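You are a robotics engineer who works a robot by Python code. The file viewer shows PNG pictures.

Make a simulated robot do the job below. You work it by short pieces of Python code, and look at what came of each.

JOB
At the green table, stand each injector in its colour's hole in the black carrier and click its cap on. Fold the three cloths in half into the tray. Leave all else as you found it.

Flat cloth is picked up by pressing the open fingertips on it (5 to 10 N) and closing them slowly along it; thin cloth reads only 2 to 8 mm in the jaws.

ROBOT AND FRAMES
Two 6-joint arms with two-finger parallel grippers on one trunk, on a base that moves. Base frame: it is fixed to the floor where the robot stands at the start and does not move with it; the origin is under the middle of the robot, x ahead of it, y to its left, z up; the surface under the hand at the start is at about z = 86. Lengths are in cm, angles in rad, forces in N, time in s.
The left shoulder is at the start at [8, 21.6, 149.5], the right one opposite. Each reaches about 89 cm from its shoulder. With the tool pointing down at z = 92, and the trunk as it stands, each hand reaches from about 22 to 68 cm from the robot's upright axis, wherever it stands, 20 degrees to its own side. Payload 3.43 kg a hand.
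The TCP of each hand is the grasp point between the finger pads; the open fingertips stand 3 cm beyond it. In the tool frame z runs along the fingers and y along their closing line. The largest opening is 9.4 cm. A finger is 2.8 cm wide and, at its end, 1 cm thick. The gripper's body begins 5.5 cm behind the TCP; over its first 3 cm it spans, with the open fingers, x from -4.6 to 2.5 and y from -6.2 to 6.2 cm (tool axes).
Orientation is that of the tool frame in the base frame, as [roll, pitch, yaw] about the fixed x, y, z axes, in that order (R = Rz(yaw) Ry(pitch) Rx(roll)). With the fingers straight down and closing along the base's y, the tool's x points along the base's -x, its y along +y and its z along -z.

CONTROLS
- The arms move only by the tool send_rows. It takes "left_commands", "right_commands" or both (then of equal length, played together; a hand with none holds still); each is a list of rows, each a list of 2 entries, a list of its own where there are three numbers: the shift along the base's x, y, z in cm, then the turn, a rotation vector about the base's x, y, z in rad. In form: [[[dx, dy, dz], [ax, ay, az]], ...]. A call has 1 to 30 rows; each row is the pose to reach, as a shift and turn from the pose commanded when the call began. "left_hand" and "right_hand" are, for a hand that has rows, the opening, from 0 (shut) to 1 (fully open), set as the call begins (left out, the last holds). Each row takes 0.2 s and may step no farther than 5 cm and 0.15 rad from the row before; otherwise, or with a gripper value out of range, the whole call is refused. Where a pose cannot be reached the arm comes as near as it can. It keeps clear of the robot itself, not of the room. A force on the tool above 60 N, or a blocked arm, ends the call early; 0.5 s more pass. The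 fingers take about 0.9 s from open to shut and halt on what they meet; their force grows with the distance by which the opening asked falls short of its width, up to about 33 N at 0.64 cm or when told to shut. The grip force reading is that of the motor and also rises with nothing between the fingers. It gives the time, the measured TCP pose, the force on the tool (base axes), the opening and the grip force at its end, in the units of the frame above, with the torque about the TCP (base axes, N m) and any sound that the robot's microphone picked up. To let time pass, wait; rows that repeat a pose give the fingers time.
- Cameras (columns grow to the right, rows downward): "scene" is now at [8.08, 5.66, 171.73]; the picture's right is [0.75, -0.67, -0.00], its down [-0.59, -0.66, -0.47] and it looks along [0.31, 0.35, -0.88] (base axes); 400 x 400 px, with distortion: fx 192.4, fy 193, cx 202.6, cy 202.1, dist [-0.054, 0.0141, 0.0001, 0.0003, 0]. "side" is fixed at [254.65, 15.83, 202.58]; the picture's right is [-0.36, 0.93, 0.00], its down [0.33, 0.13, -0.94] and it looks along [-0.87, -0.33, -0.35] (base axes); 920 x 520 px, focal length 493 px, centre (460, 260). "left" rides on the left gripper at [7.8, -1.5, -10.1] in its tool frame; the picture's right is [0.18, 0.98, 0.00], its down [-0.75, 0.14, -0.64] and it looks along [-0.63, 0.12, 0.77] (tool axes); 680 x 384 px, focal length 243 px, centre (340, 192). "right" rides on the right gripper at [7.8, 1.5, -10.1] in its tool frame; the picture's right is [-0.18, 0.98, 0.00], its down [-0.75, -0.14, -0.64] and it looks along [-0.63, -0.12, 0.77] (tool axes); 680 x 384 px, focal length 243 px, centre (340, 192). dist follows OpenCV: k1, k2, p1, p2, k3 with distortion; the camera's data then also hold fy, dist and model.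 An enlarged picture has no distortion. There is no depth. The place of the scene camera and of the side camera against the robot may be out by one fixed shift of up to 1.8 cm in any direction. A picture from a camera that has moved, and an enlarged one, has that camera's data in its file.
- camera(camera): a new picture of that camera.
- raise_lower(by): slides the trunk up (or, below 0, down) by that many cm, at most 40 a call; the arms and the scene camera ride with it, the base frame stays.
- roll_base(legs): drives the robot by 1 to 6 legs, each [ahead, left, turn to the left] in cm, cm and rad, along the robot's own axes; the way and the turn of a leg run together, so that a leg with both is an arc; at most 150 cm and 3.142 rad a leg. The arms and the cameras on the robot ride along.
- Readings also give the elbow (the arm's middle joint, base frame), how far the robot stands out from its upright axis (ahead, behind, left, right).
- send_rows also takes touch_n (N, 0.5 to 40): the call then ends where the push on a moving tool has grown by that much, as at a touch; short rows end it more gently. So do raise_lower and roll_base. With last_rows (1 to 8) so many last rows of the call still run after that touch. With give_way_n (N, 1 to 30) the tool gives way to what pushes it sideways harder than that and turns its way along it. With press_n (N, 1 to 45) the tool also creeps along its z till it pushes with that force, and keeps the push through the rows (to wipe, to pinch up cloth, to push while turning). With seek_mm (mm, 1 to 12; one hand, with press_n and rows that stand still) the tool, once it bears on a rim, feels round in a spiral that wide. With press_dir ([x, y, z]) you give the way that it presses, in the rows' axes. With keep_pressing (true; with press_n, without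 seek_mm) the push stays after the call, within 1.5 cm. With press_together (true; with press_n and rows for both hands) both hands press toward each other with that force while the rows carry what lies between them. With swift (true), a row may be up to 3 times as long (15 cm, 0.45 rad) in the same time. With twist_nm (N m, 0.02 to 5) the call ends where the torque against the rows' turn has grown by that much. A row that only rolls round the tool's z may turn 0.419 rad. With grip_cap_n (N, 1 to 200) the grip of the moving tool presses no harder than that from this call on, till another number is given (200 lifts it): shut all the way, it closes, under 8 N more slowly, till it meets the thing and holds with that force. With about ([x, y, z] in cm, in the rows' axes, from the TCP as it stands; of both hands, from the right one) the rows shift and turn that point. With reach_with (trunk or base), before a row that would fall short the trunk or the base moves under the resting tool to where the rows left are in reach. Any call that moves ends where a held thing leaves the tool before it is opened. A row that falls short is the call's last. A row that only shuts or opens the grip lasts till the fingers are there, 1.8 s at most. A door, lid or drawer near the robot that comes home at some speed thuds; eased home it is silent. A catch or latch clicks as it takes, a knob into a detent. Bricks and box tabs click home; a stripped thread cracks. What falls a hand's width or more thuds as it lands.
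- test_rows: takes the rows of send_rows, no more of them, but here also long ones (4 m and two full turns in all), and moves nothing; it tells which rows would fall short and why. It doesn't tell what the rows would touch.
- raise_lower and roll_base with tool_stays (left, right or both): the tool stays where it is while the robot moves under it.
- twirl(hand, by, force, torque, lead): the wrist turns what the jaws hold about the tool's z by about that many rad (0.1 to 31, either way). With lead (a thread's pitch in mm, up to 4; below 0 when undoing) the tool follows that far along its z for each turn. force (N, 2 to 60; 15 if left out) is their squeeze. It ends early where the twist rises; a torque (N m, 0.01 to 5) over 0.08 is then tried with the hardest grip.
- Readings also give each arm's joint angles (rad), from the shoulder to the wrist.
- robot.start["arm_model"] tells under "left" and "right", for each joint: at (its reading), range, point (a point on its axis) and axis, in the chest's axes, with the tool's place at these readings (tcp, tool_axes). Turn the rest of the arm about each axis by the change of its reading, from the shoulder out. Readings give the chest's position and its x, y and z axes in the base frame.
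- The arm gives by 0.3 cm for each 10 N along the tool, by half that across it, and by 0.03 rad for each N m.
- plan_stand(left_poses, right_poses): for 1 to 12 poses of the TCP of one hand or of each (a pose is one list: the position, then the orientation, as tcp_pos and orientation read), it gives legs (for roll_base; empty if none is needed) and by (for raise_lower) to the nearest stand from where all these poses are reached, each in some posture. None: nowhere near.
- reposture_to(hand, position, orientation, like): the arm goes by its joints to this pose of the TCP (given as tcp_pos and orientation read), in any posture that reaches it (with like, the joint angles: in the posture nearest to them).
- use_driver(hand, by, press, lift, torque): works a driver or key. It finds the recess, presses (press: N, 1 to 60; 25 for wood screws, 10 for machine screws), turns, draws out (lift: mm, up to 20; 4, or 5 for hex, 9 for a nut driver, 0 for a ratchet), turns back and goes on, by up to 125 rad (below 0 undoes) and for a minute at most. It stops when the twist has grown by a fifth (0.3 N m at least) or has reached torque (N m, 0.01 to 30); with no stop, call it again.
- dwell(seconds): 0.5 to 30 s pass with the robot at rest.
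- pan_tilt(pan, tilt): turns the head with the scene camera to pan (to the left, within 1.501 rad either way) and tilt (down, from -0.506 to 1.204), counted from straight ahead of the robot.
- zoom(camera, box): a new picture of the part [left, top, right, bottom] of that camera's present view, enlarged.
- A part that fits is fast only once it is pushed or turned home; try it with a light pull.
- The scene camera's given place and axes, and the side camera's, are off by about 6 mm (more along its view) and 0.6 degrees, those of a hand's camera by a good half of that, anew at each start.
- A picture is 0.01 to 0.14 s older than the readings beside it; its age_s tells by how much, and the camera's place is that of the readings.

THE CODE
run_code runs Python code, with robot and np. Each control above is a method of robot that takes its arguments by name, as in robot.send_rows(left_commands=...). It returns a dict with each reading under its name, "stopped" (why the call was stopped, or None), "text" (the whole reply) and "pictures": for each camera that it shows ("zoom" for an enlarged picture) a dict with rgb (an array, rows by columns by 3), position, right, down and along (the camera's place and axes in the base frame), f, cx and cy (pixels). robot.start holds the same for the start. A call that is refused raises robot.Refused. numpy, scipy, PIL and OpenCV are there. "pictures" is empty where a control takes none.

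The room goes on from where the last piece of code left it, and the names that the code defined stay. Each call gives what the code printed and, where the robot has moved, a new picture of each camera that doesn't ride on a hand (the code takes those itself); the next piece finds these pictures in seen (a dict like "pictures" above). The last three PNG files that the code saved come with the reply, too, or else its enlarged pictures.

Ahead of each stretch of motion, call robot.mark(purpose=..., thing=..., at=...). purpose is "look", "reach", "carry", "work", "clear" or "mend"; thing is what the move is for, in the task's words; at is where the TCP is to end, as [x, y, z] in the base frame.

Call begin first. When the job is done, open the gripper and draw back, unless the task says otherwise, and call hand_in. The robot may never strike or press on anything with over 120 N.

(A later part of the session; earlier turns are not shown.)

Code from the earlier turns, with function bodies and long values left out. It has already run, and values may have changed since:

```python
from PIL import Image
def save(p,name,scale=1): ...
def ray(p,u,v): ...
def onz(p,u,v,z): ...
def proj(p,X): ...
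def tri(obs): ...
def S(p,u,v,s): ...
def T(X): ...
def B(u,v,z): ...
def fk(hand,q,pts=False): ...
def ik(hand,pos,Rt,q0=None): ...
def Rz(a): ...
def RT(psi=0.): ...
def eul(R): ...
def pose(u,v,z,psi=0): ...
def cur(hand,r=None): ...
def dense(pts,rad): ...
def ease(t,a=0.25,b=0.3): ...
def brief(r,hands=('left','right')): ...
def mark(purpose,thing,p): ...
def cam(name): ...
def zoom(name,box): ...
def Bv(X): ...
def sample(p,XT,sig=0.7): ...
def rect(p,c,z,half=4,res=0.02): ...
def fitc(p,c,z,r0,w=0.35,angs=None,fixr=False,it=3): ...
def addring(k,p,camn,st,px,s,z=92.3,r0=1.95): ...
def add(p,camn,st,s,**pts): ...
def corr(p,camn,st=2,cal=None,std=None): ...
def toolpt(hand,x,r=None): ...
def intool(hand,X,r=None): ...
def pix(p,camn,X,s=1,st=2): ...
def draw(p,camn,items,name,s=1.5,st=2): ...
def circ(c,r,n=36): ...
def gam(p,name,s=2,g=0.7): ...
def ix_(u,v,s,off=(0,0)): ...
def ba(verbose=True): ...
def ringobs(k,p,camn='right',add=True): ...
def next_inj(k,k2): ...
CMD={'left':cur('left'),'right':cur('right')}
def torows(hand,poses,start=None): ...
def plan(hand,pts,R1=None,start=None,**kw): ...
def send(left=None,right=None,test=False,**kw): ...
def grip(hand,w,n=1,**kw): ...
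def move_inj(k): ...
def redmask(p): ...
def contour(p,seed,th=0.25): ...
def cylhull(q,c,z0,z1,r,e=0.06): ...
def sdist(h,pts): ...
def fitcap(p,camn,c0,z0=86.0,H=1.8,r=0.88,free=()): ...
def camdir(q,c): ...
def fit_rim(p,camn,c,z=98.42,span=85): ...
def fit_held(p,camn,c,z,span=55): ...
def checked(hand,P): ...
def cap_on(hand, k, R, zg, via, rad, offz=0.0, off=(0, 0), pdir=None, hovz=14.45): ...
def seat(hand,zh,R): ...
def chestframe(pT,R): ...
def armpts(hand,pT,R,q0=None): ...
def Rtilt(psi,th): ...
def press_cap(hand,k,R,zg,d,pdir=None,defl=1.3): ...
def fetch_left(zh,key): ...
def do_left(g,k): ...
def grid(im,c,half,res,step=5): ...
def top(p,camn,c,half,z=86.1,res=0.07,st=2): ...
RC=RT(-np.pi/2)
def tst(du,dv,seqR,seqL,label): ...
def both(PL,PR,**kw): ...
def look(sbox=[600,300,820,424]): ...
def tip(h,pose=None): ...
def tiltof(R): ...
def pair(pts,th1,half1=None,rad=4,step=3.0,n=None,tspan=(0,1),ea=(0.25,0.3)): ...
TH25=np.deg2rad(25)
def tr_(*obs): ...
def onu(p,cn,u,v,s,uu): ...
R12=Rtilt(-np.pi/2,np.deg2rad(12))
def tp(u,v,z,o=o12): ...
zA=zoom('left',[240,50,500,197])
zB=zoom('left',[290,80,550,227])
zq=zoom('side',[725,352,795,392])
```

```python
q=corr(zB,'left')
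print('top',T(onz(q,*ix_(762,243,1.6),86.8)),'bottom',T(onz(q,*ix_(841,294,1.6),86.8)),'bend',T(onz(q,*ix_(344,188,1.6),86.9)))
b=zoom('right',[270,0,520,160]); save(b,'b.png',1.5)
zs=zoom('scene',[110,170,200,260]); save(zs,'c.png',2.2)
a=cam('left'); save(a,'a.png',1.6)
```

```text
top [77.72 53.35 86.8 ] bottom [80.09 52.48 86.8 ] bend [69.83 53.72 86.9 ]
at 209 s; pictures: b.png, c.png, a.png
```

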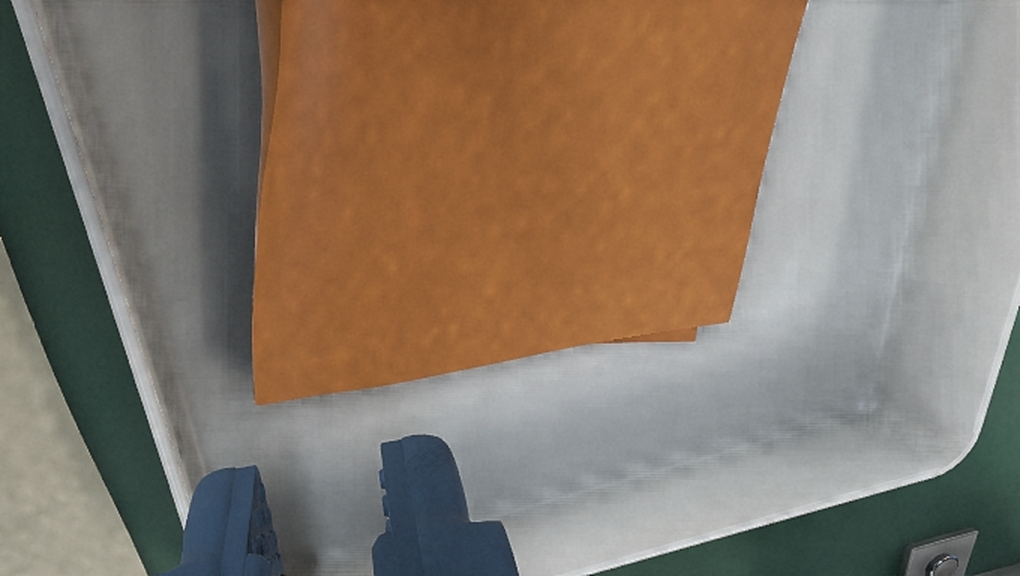

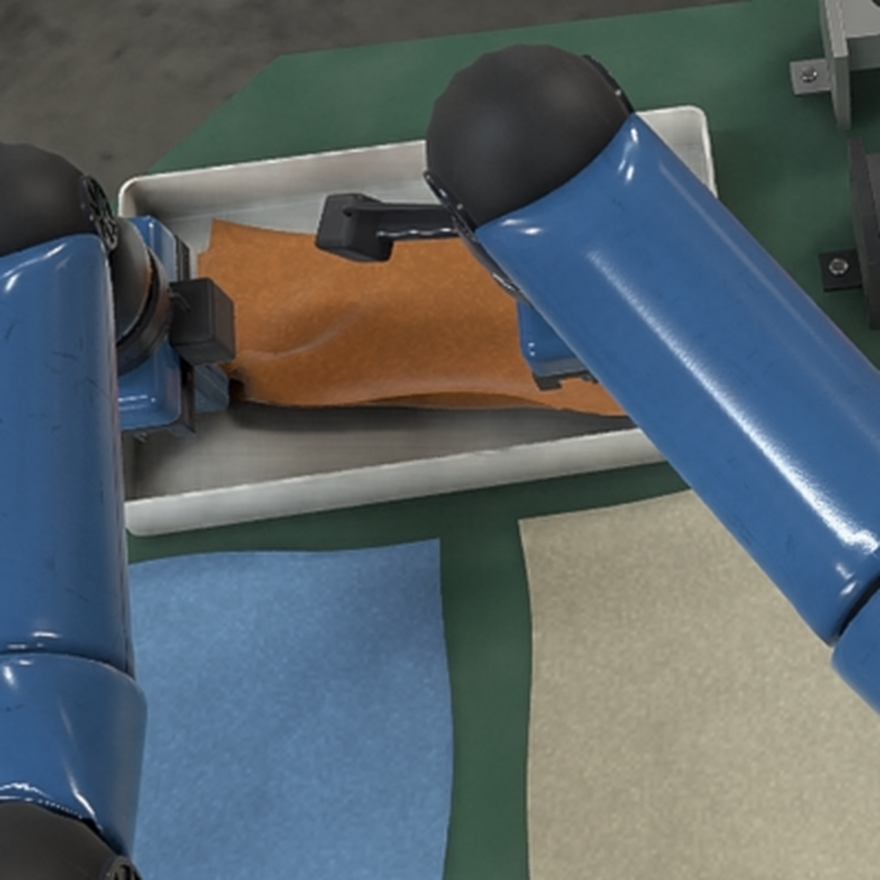

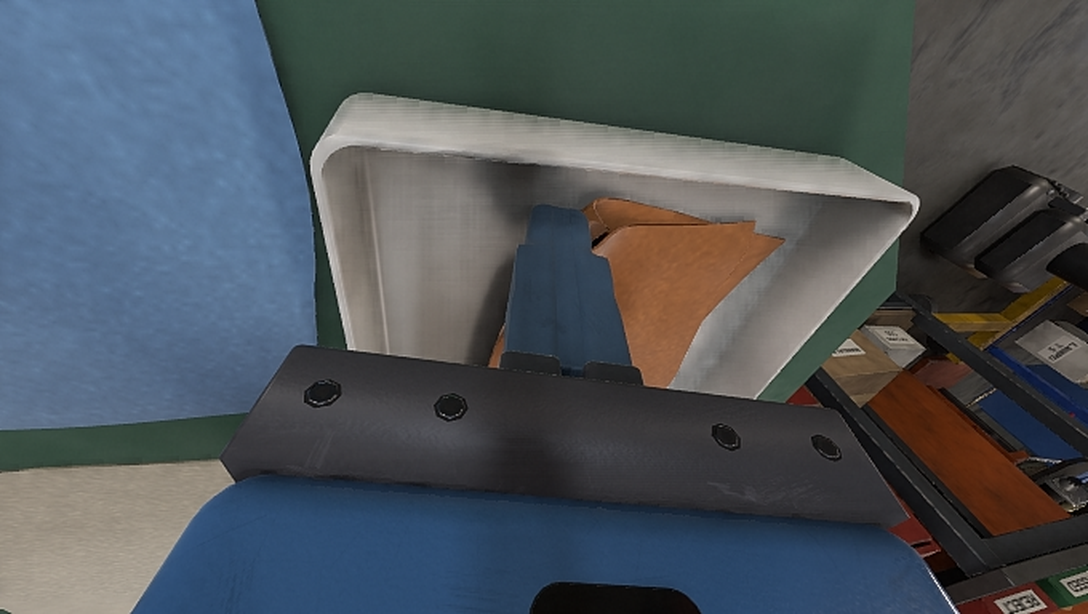

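```python
for dz in (0,4,6,8,10):
    q,e,pts=armpts('left',np.array([74.3,54.35,88.9+dz]),RC); print(dz,q,round(e,2))
q=corr(zB,'left')
print('bottom edge',[T(onz(q,*ix_(*p,1.6),86.7)) for p in ((400,186),(500,207),(600,235),(650,249),(757,275),(841,294))])
print('top edge',[T(onz(q,*ix_(*p,1.6),zz)) for p,zz in (((430,255),87.2),((520,255),87.0),((650,251),86.85),((720,246),86.8),((762,243),86.8))])
qa=corr(a,'left')
print('rim',[T(onz(qa,*ix_(*p,1.6),89.9)) for p in ((450,150),(600,168),(800,192))],'outer base',[T(onz(qa,*ix_(*p,1.6),86.0)) for p in ((450,104),(600,125),(800,151))])
```

```text
0 [ 0.15  0.87  0.    0.22  0.   -1.04 -1.72] 3.21
4 [ 0.15  0.92  0.    0.22  0.   -1.12 -1.72] 1.32
6 [ 0.15  0.95  0.    0.22  0.   -1.16 -1.72] 0.44
8 [ 0.15  0.87  0.    0.45  0.   -1.32 -1.72] 0.0
10 [ 0.15  0.82  0.    0.62  0.   -1.44 -1.72] 0.0
bottom edge [array([70.8 , 53.74, 86.7 ]), array([72.59, 53.55, 86.7 ]), array([74.59, 53.21, 86.7 ]), array([75.67, 53.03, 86.7 ]), array([78.12, 52.69, 86.7 ]), array([80.21, 52.43, 86.7 ])]
top edge [array([71.4, 52.9, 87.2]), array([73.08, 52.91, 87.  ]), array([75.56, 53.07, 86.85]), array([76.91, 53.24, 86.8 ]), array([77.72, 53.35, 86.8 ])]
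rim [array([64.26, 56.05, 89.9 ]), array([68.3 , 56.02, 89.9 ]), array([75.49, 55.98, 89.9 ])] outer base [array([64.39, 56.1 , 86.  ]), array([69.6 , 56.13, 86.  ]), array([78.73, 56.27, 86.  ])]
at 209 s; pictures: none, as the robot has not moved
```

```python
qb=corr(b,'right')
print('right end',T(onz(qb,*ix_(257,404,1.5),87.6)),T(onz(qb,*ix_(731,322,1.5),86.8)),T(onz(qb,*ix_(696,341,1.5),86.6)))
mark('mend','orange cloth',tp(72.9,50.3,86.87))
send(left=checked('left',plan('left',[tp(67.8,52.0,90.6),tp(75.6,49.9,90.6),tp(75.6,49.9,87.3)],R12,rad=[1.5,2],step=2.2)))
c=CMD['left'][0].copy()
r=send(left=[(c,R12)]*2+[(c+np.array([-2.7,0.4,0])*ease(i/6),R12) for i in range(1,7)],press_n=3,press_dir=[0,0,-1]); print(tip('left',cur('left')))
zB=zoom('left',[230,60,530,229]); save(zB,'a.png',1.5)
b=zoom('right',[270,0,520,160]); save(b,'b.png',1.3)
zq=zoom('side',[705,345,795,395]); save(zq,'c.png',1.3)
```

```text
right end [63.67 29.87 87.6 ] [76.13 28.48 86.8 ] [75.32 28.13 86.6 ]
t 210.7 stopped: None chest 149.49
  left [75.   49.94 90.16] rot [0.165, -0.168, -1.563] F [ 0.42  0.69 -0.7 ] w 0.0 g 25.7
  > left joints allow a turn about the tool's z of: [1.222, -4.538]
t 212.7 stopped: None chest 149.49
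  left [72.39 50.33 89.8 ] rot [0.169, -0.168, -1.564] F [1.71 0.87 3.2 ] w 0.0 g 24.9
  > left joints allow a turn about the tool's z of: [1.222, -4.538]
[73.03 50.33 86.87]
at 213 s; pictures: scene, side, a.png, b.png, c.png
```

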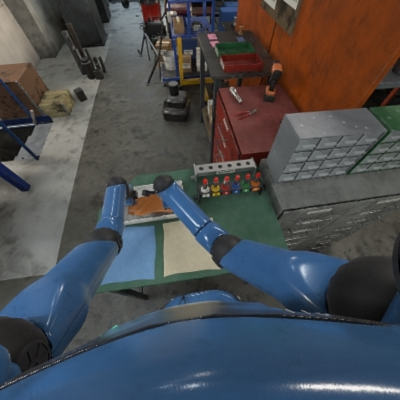

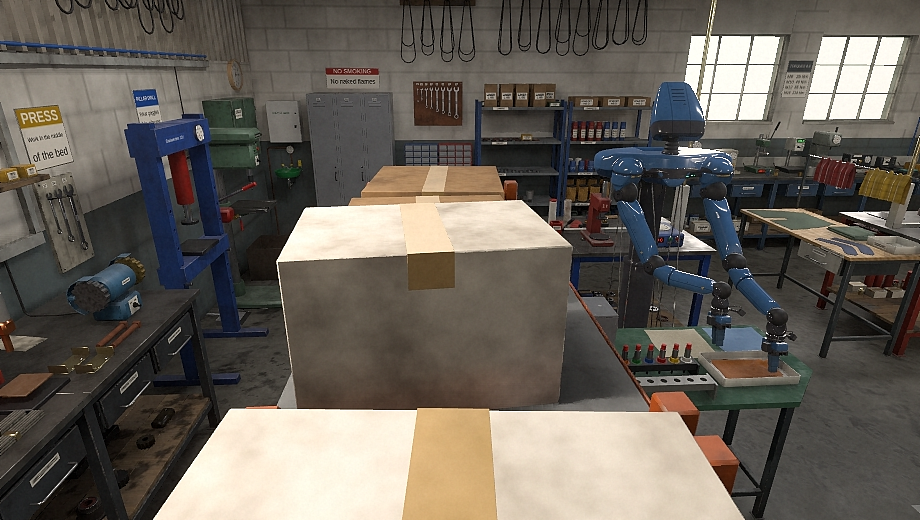

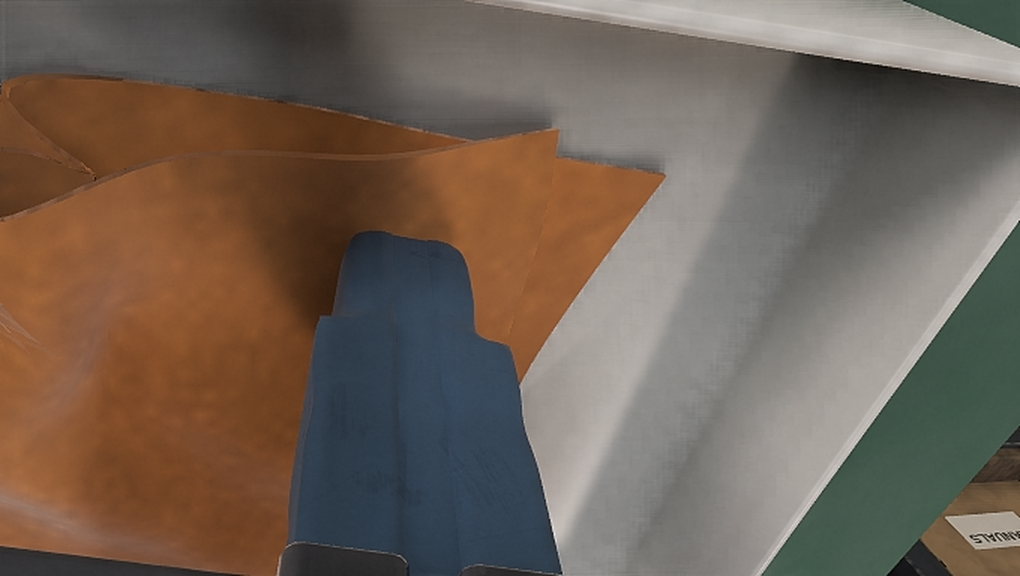

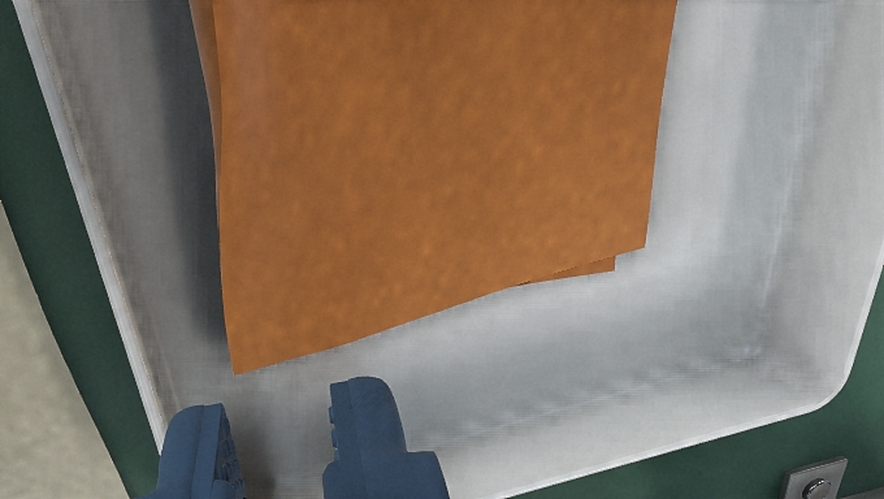

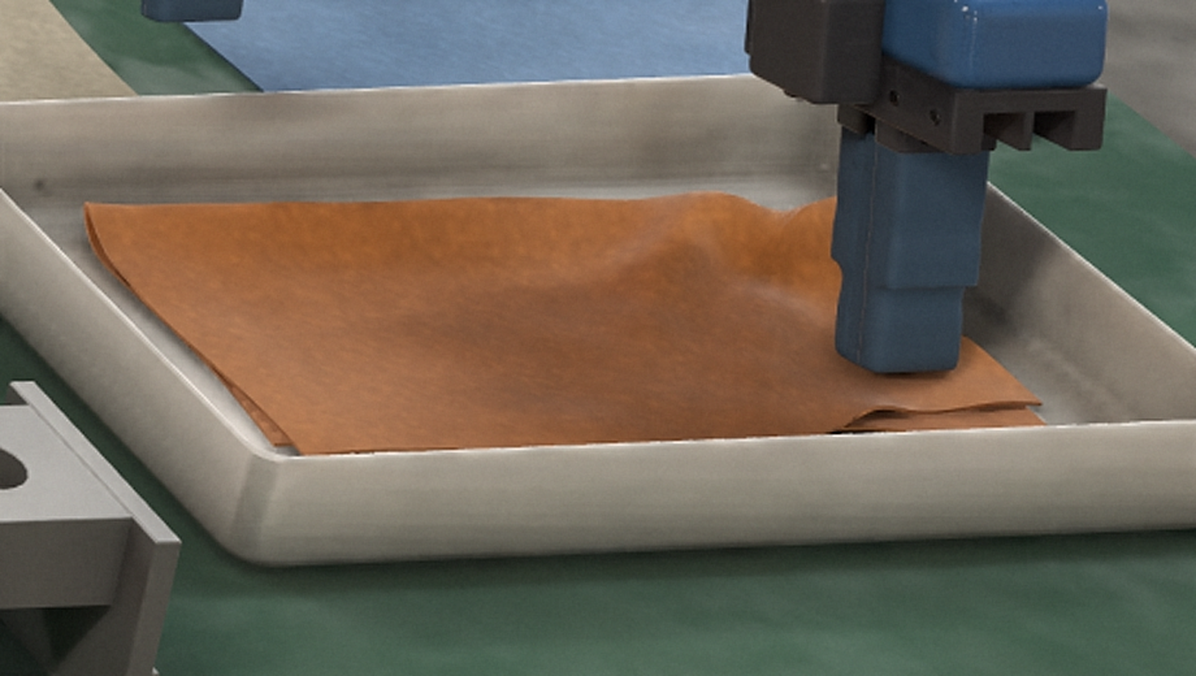

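```python
q=corr(zB,'left'); print('top',T(onz(q,*ix_(558,129,1.5),86.85)),'bottom',T(onz(q,*ix_(665,176,1.5),86.75)))
c=CMD['left'][0].copy()
mark('clear','orange cloth',c+[0,0,4])
send(left=plan('left',[c+[-0.2,0,4.0]],R12,n=3))
for h in ('left','right'): CMD[h]=(cur(h)[0],CMD[h][1])
PIN=dict(beige=((46.5,35.45),(45.95,12.35)),blue=((46.8,64.35),(46.1,41.45)))
l,rr=PIN['beige']
PL=plan('left',[[67,47,98],[l[0]+1,l[1]+0.5,95],[l[0],l[1],89.9]],RC,rad=[3,3.5],n=17)
PR=plan('right',[[rr[0]+1,rr[1]+1,95],[rr[0],rr[1],89.9]],RC,rad=3.5,n=17)
mark('reach','beige cloth',[rr[0],rr[1],89.1])
r=both(PL,PR,lh=4.6,rh=4.6)
a,b,z=look([640,300,820,402])
zs=zoom('scene',[110,165,200,255]); Image.fromarray(top(zs,'scene',(71.2,40.3),(12,18),z=86.8,res=0.035)).save('c.png')
```

```text
top [75.01 53.81 86.85] bottom [77.33 53.21 86.75]
t 213.8 stopped: None chest 149.48
  left [72.09 50.35 93.48] rot [0.158, -0.157, -1.564] F [-0.29  0.57 -1.4 ] w 0.0 g 25.2
  > left joints allow a turn about the tool's z of: [1.222, -4.538]
t 217.6 stopped: None chest 149.49
  left [46.44 35.42 89.89] rot [-0.004, 0.001, -1.574] F [-0.12  0.94 -1.4 ] w 4.65 g 0.0
  right [45.94 12.37 89.87] rot [-0.003, 0.003, -1.567] F [0.06 2.06 3.2 ] w 4.59 g 0.0
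  > left joints allow a turn about the tool's z of: [1.745, -4.189]
  > right joints allow a turn about the tool's z of: [1.047, -4.887]
at 218 s; pictures: scene, side, a.png, b.png, c.png
```

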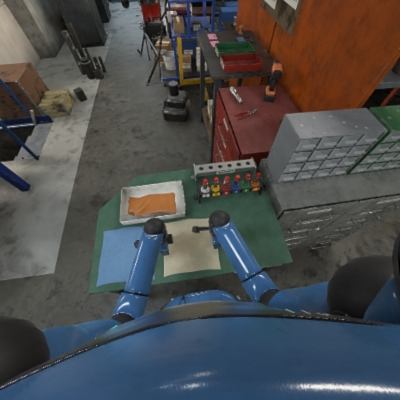

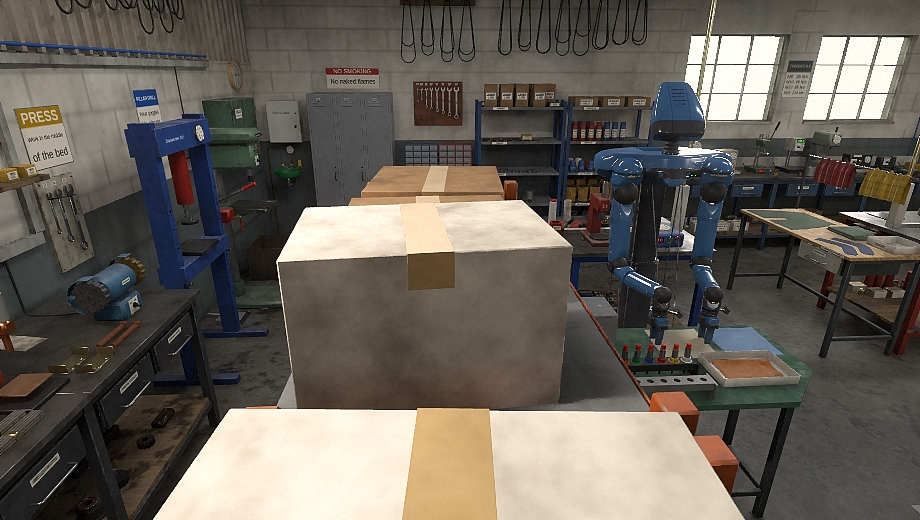

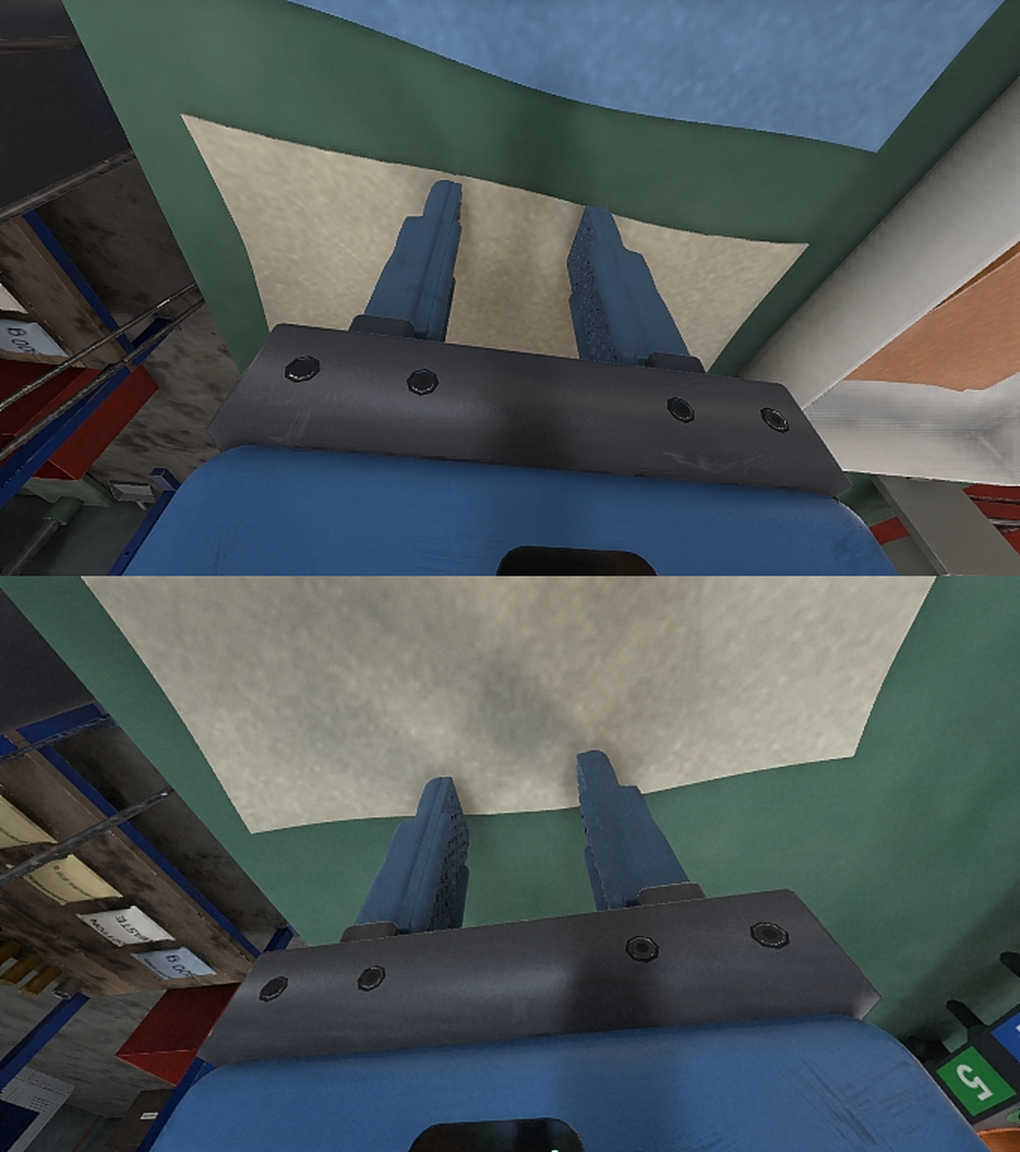

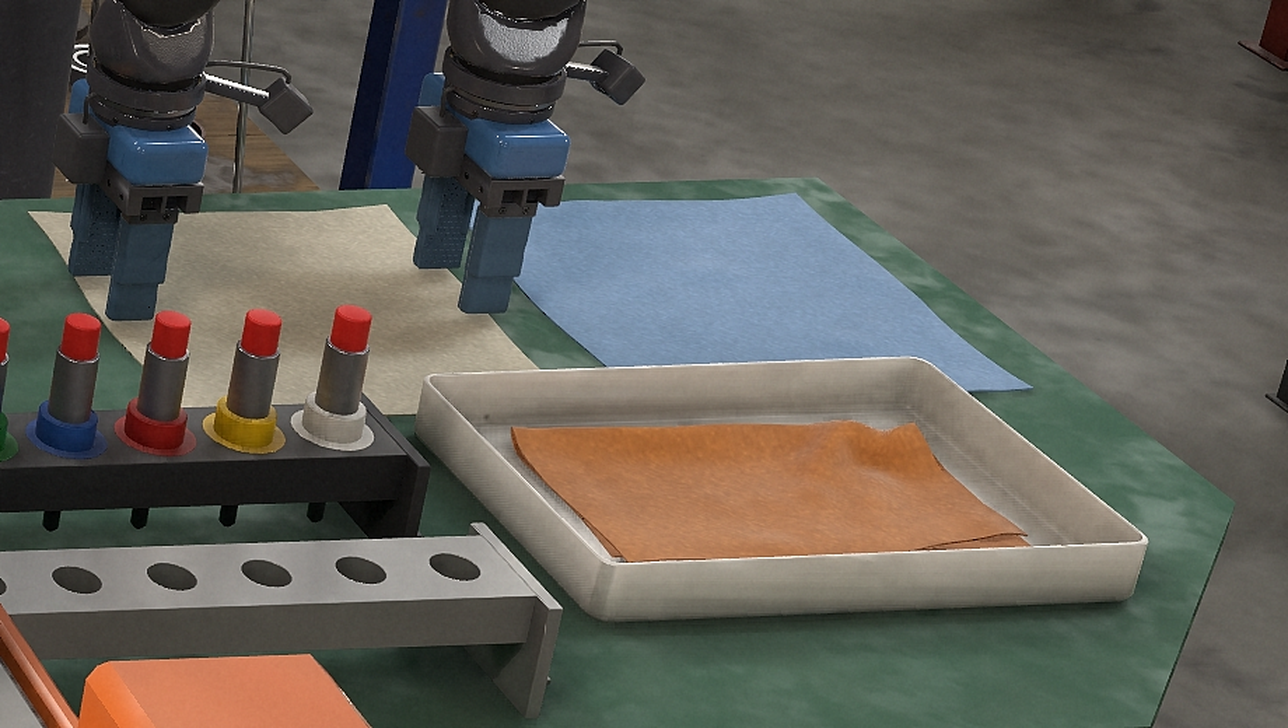

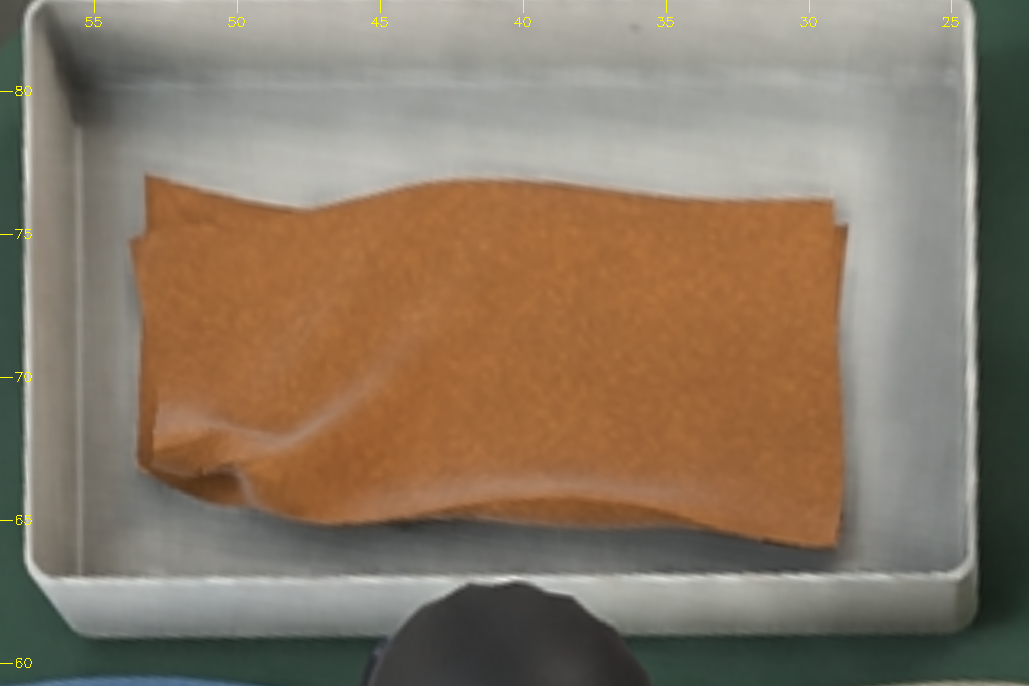

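```python
for p,cn,qs in ((a,'left',[(181,113),(808,243),(440,174),(620,215)]),(b,'right',[(252,257),(854,180),(400,243),(660,215)])):
    X=[T(onz(corr(p,cn),*ix_(*q,1.5),86.1)) for q in qs]; print(cn,X,(X[0]+X[1])/2)
def pinch(name,l,rr):
    for h in ('left','right'): CMD[h]=(cur(h)[0],CMD[h][1])
    PL=[(np.array([l[0],l[1],CMD['left'][0][2]-dz]),RC) for dz in (0.3,0.5,0.5,0.5)]
    PR=[(np.array([rr[0],rr[1],CMD['right'][0][2]-dz]),RC) for dz in (0.3,0.5,0.5,0.5)]
    mark('work',name+' cloth',[rr[0],rr[1],89.15])
    r=send(left=PL,right=PR,press_n=8)
    r=send(left=[CMD['left']]*4,right=[CMD['right']]*4,lh=0,rh=0,press_n=8,grip_cap_n=7.8)
    if max(r['left_grip_width'],r['right_grip_width'])>0.5:
        r=send(left=[CMD['left']]*2,right=[CMD['right']]*2,lh=0,rh=0,grip_cap_n=200)
    return r
r=pinch('beige',(46.5,35.45),(45.95,12.35))
a,b,z=look([630,300,760,374])
```

```text
left [array([33.98, 37.25, 86.1 ]), array([59.4 , 36.51, 86.1 ]), array([43.03, 36.69, 86.1 ]), array([50.61, 36.29, 86.1 ])] [46.69 36.88 86.1 ]
right [array([33.42, 12.18, 86.1 ]), array([58.98, 11.34, 86.1 ]), array([40.45, 11.71, 86.1 ]), array([51.71, 11.1 , 86.1 ])] [46.2  11.76 86.1 ]
t 218.7 stopped: None chest 149.5
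  left [46.53 35.41 89.18] rot [-0.004, -0.002, -1.574] F [-3.33 -0.57  9.6 ] w 4.65 g 0.1
  right [45.84 12.32 89.19] rot [-0.001, 0.001, -1.565] F [-0.21  1.96  6.4 ] w 4.59 g 0.1
  > left joints allow a turn about the tool's z of: [1.745, -4.189]
  > right joints allow a turn about the tool's z of: [1.047, -4.887]
t 223.4 stopped: None chest 149.49
  left [46.79 35.38 89.19] rot [-0.004, -0.01, -1.574] F [3.5  2.15 6.1 ] w 0.26 g 14.3
  right [46.12 12.4  89.2 ] rot [0.007, 0.001, -1.574] F [2.22 1.74 8.5 ] w 0.26 g 7.2
  > left joints allow a turn about the tool's z of: [1.745, -4.189]
  > right joints allow a turn about the tool's z of: [1.047, -4.887]
at 223 s; pictures: scene, side, a.png, b.png
```

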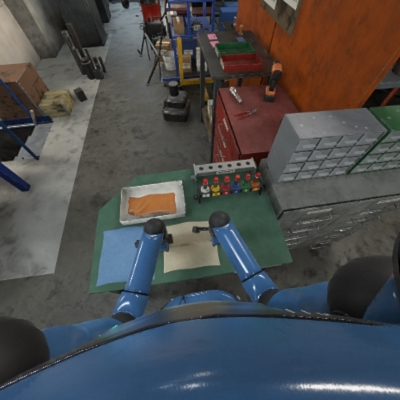

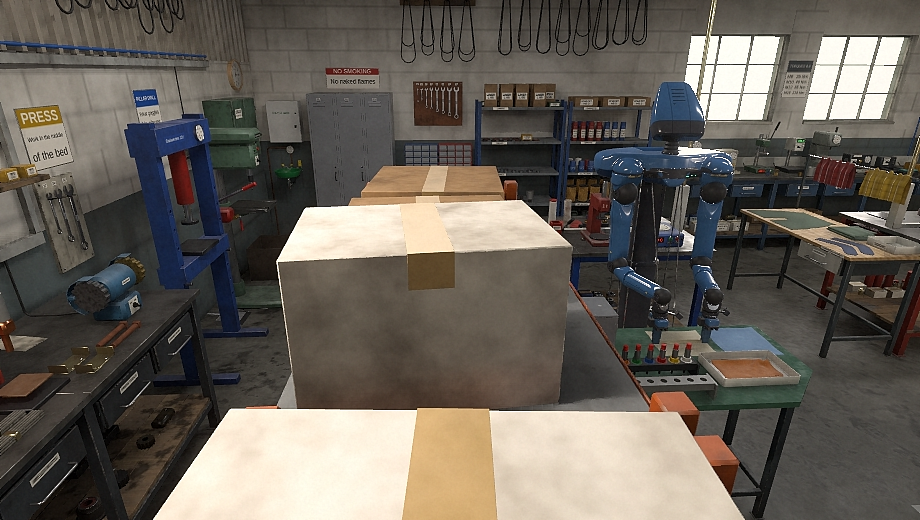

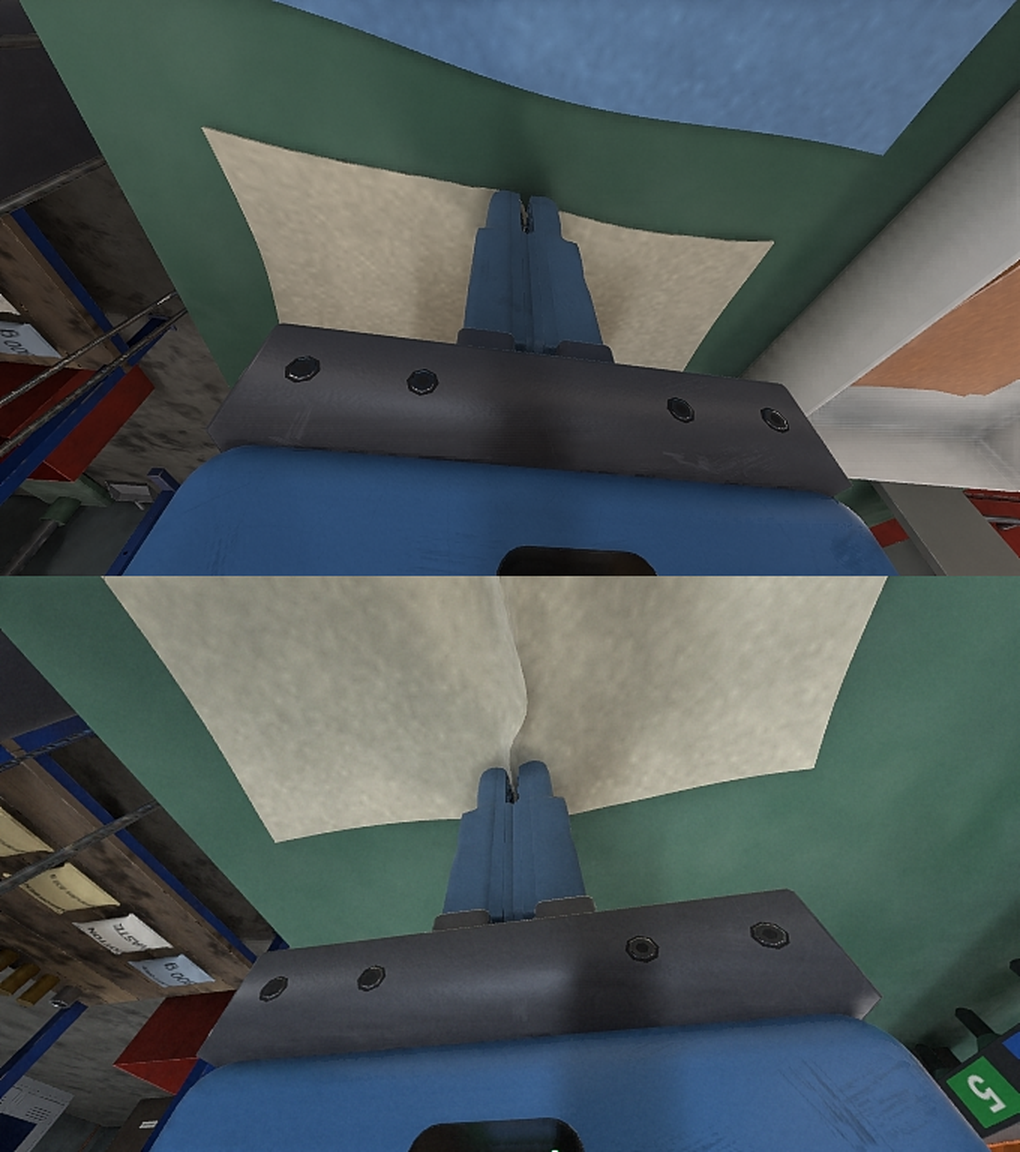

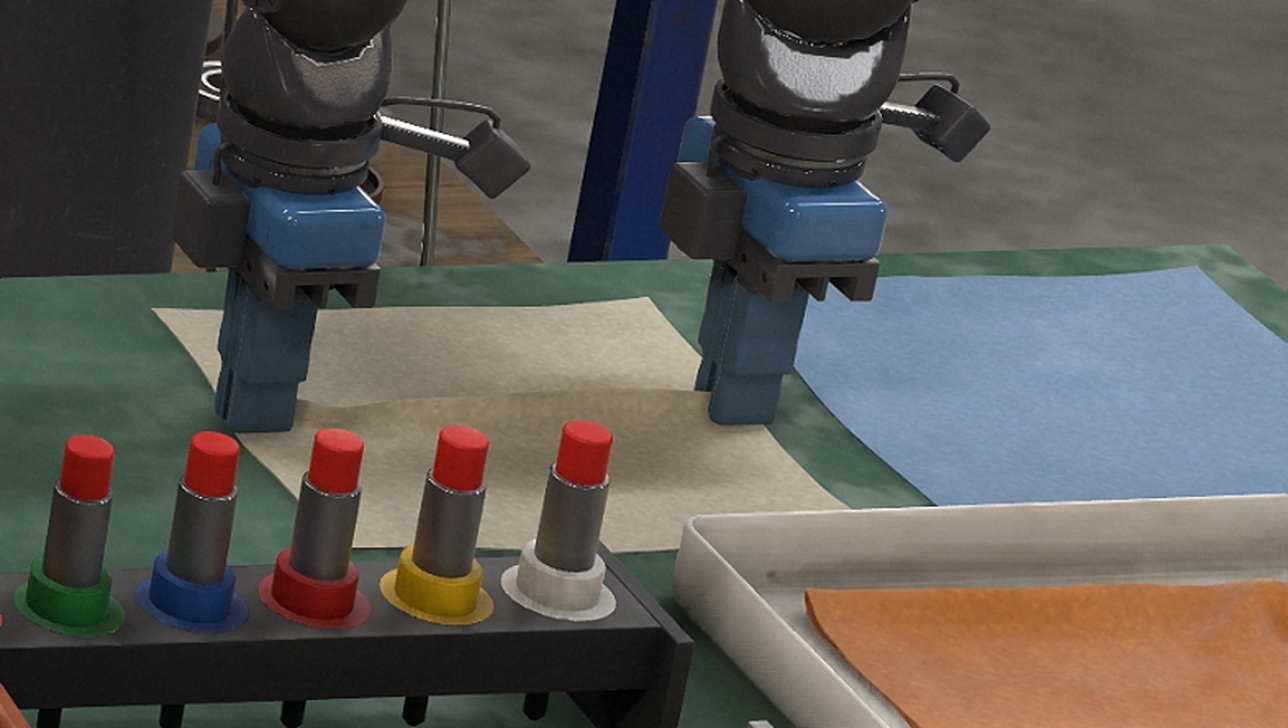

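```python
def carry(name,via):
    for h in ('left','right'): CMD[h]=(cur(h)[0]-[0,0,0.42],RC)
    hl=np.linalg.norm(tip('left')-tip('right'))/2; c=(tip('left')+tip('right'))/2; print(hl,c)
    PL,PR=pair([[c[0]+0.3,c[1],100.3]]+via+[[76.5,40.5,102.3]],TH25,half1=[0,hl,0],rad=[3]+[7]*len(via),step=2.9,tspan=(0.15,0.7),ea=(0.25,0.35)); print(len(PL))
    mark('carry',name+' cloth',PR[-1][0])
    r=both(PL,PR,lh=0,rh=0,grip_cap_n=200)
    for h in ('left','right'): CMD[h]=(cur(h)[0],CMD[h][1])
    return r
r=carry('beige',[[57,37.5,102.3]])
a,b,z=look([680,290,830,400])
zs=zoom('scene',[105,150,215,260]); save(zs,'c.png',2)
```

```text
11.494261611778287 [46.45 23.89 85.78]
23
t 228.5 stopped: None chest 149.48
  left [ 74.98  52.05 104.93] rot [0.339, -0.338, -1.544] F [-0.69 -0.79 -1.2 ] w 0.26 g 14.1
  right [ 75.06  29.02 105.13] rot [0.339, -0.343, -1.545] F [3.38 0.66 0.5 ] w 0.23 g 32.9
  > left joints allow a turn about the tool's z of: [1.222, -4.712]
  > right joints allow a turn about the tool's z of: [0.873, -5.061]
at 229 s; pictures: scene, side, a.png, b.png, c.png
```

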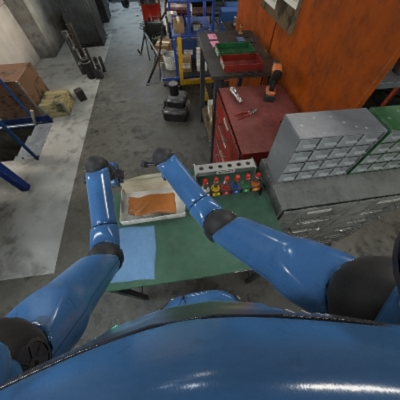

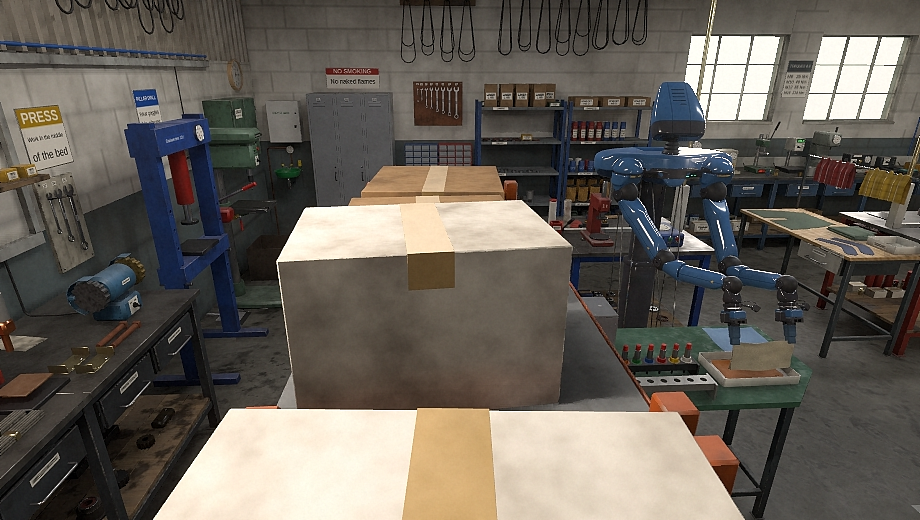

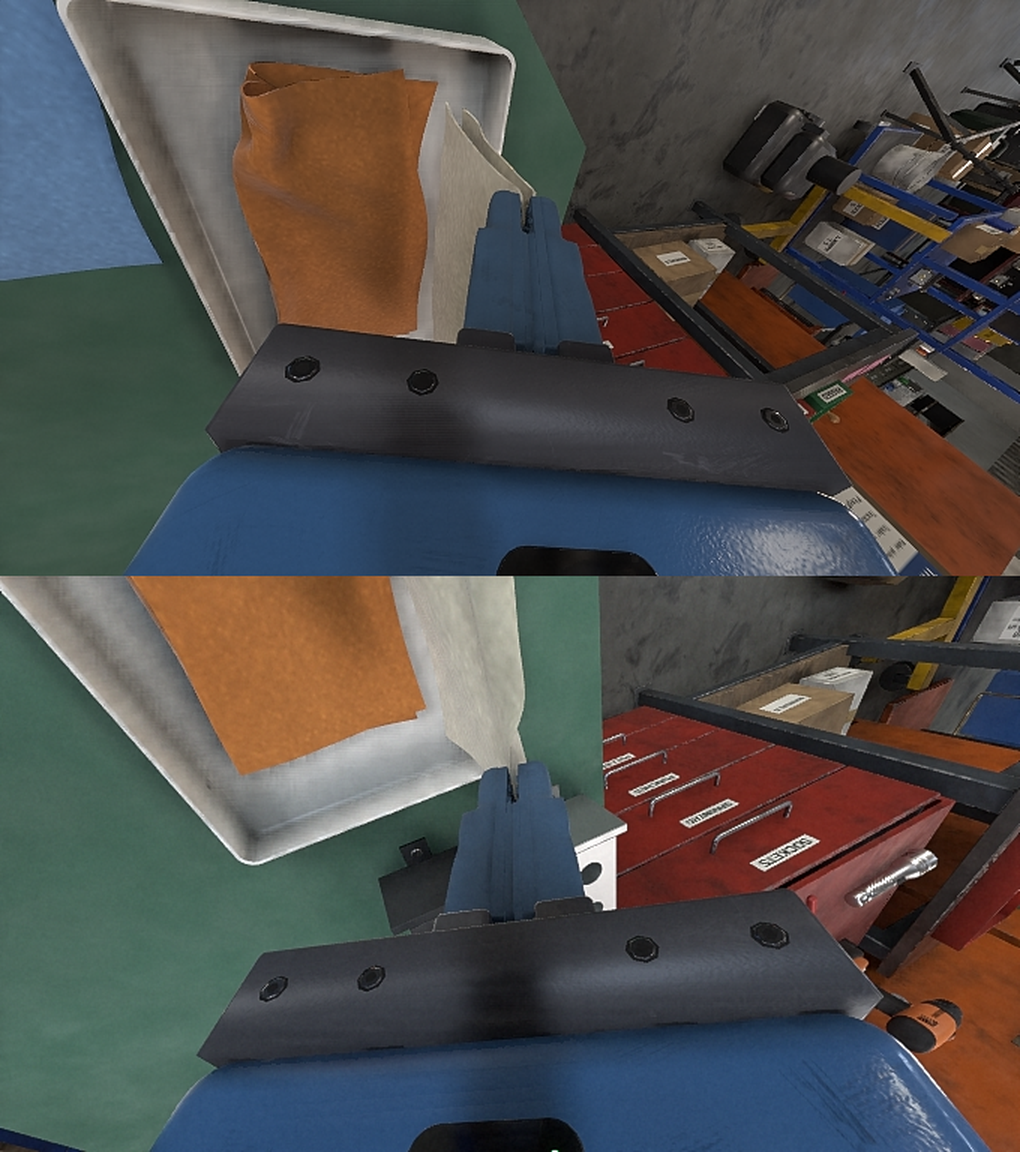

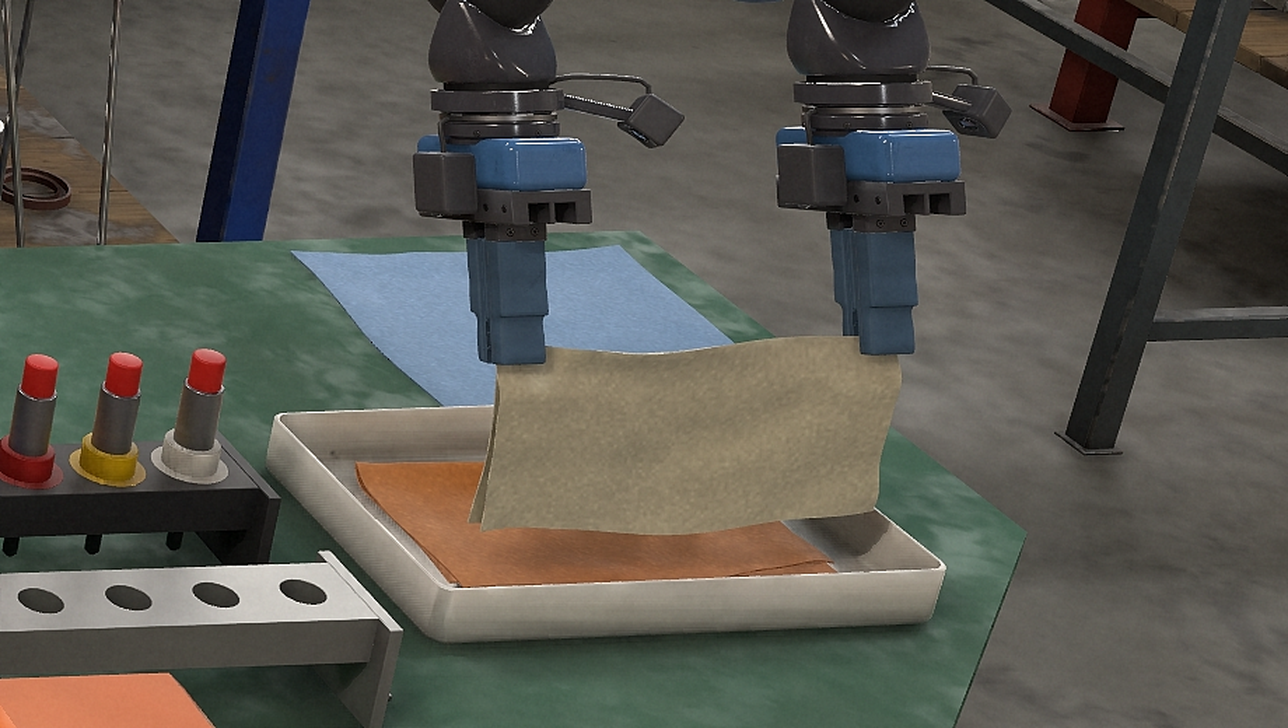

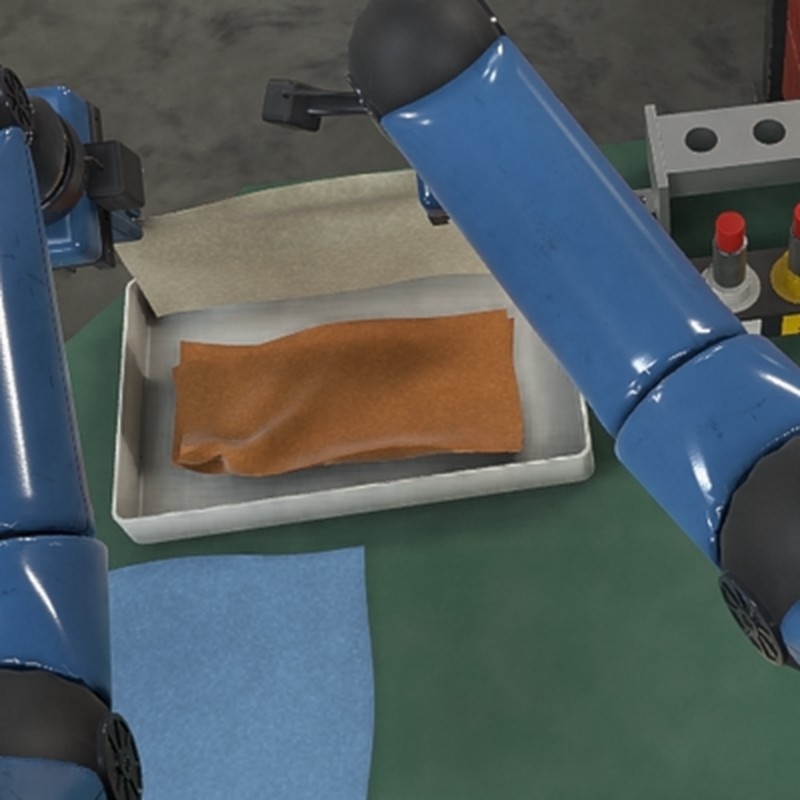

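```python
print(tr_((a,'left',445,102,1.5),(zs,'scene',157,316,2)),tr_((a,'left',463,109,1.5),(z,'side',877,511,1.4)))
vc=40.55
PL,PR=pair([[77.9,vc,100.3],[77.6,vc,98.1],[70.8,vc,93.5],[66.3,vc,88.8]],np.deg2rad(20),rad=[1.5,1.5,4],step=1.5,tspan=(0.45,1.0)); print(len(PL))
mark('work','beige cloth',PR[-1][0])
r=both(PL,PR)
a,b,z=look([680,310,830,400])
```

```text
(array([76.56, 53.48, 91.02]), array([0.04, 0.04])) (array([77.47, 53.52, 91.79]), array([0.15, 0.15]))
18
t 233.2 stopped: None chest 149.48
  left [65.24 52.12 91.53] rot [0.265, -0.271, -1.557] F [ 0.43 -0.74  0.1 ] w 0.26 g 13.7
  right [65.27 29.02 91.77] rot [0.274, -0.277, -1.553] F [2.78 1.04 1.7 ] w 0.23 g 33.3
  > left joints allow a turn about the tool's z of: [1.222, -4.712]
  > right joints allow a turn about the tool's z of: [0.698, -5.061]
at 233 s; pictures: scene, side, a.png, b.png
```

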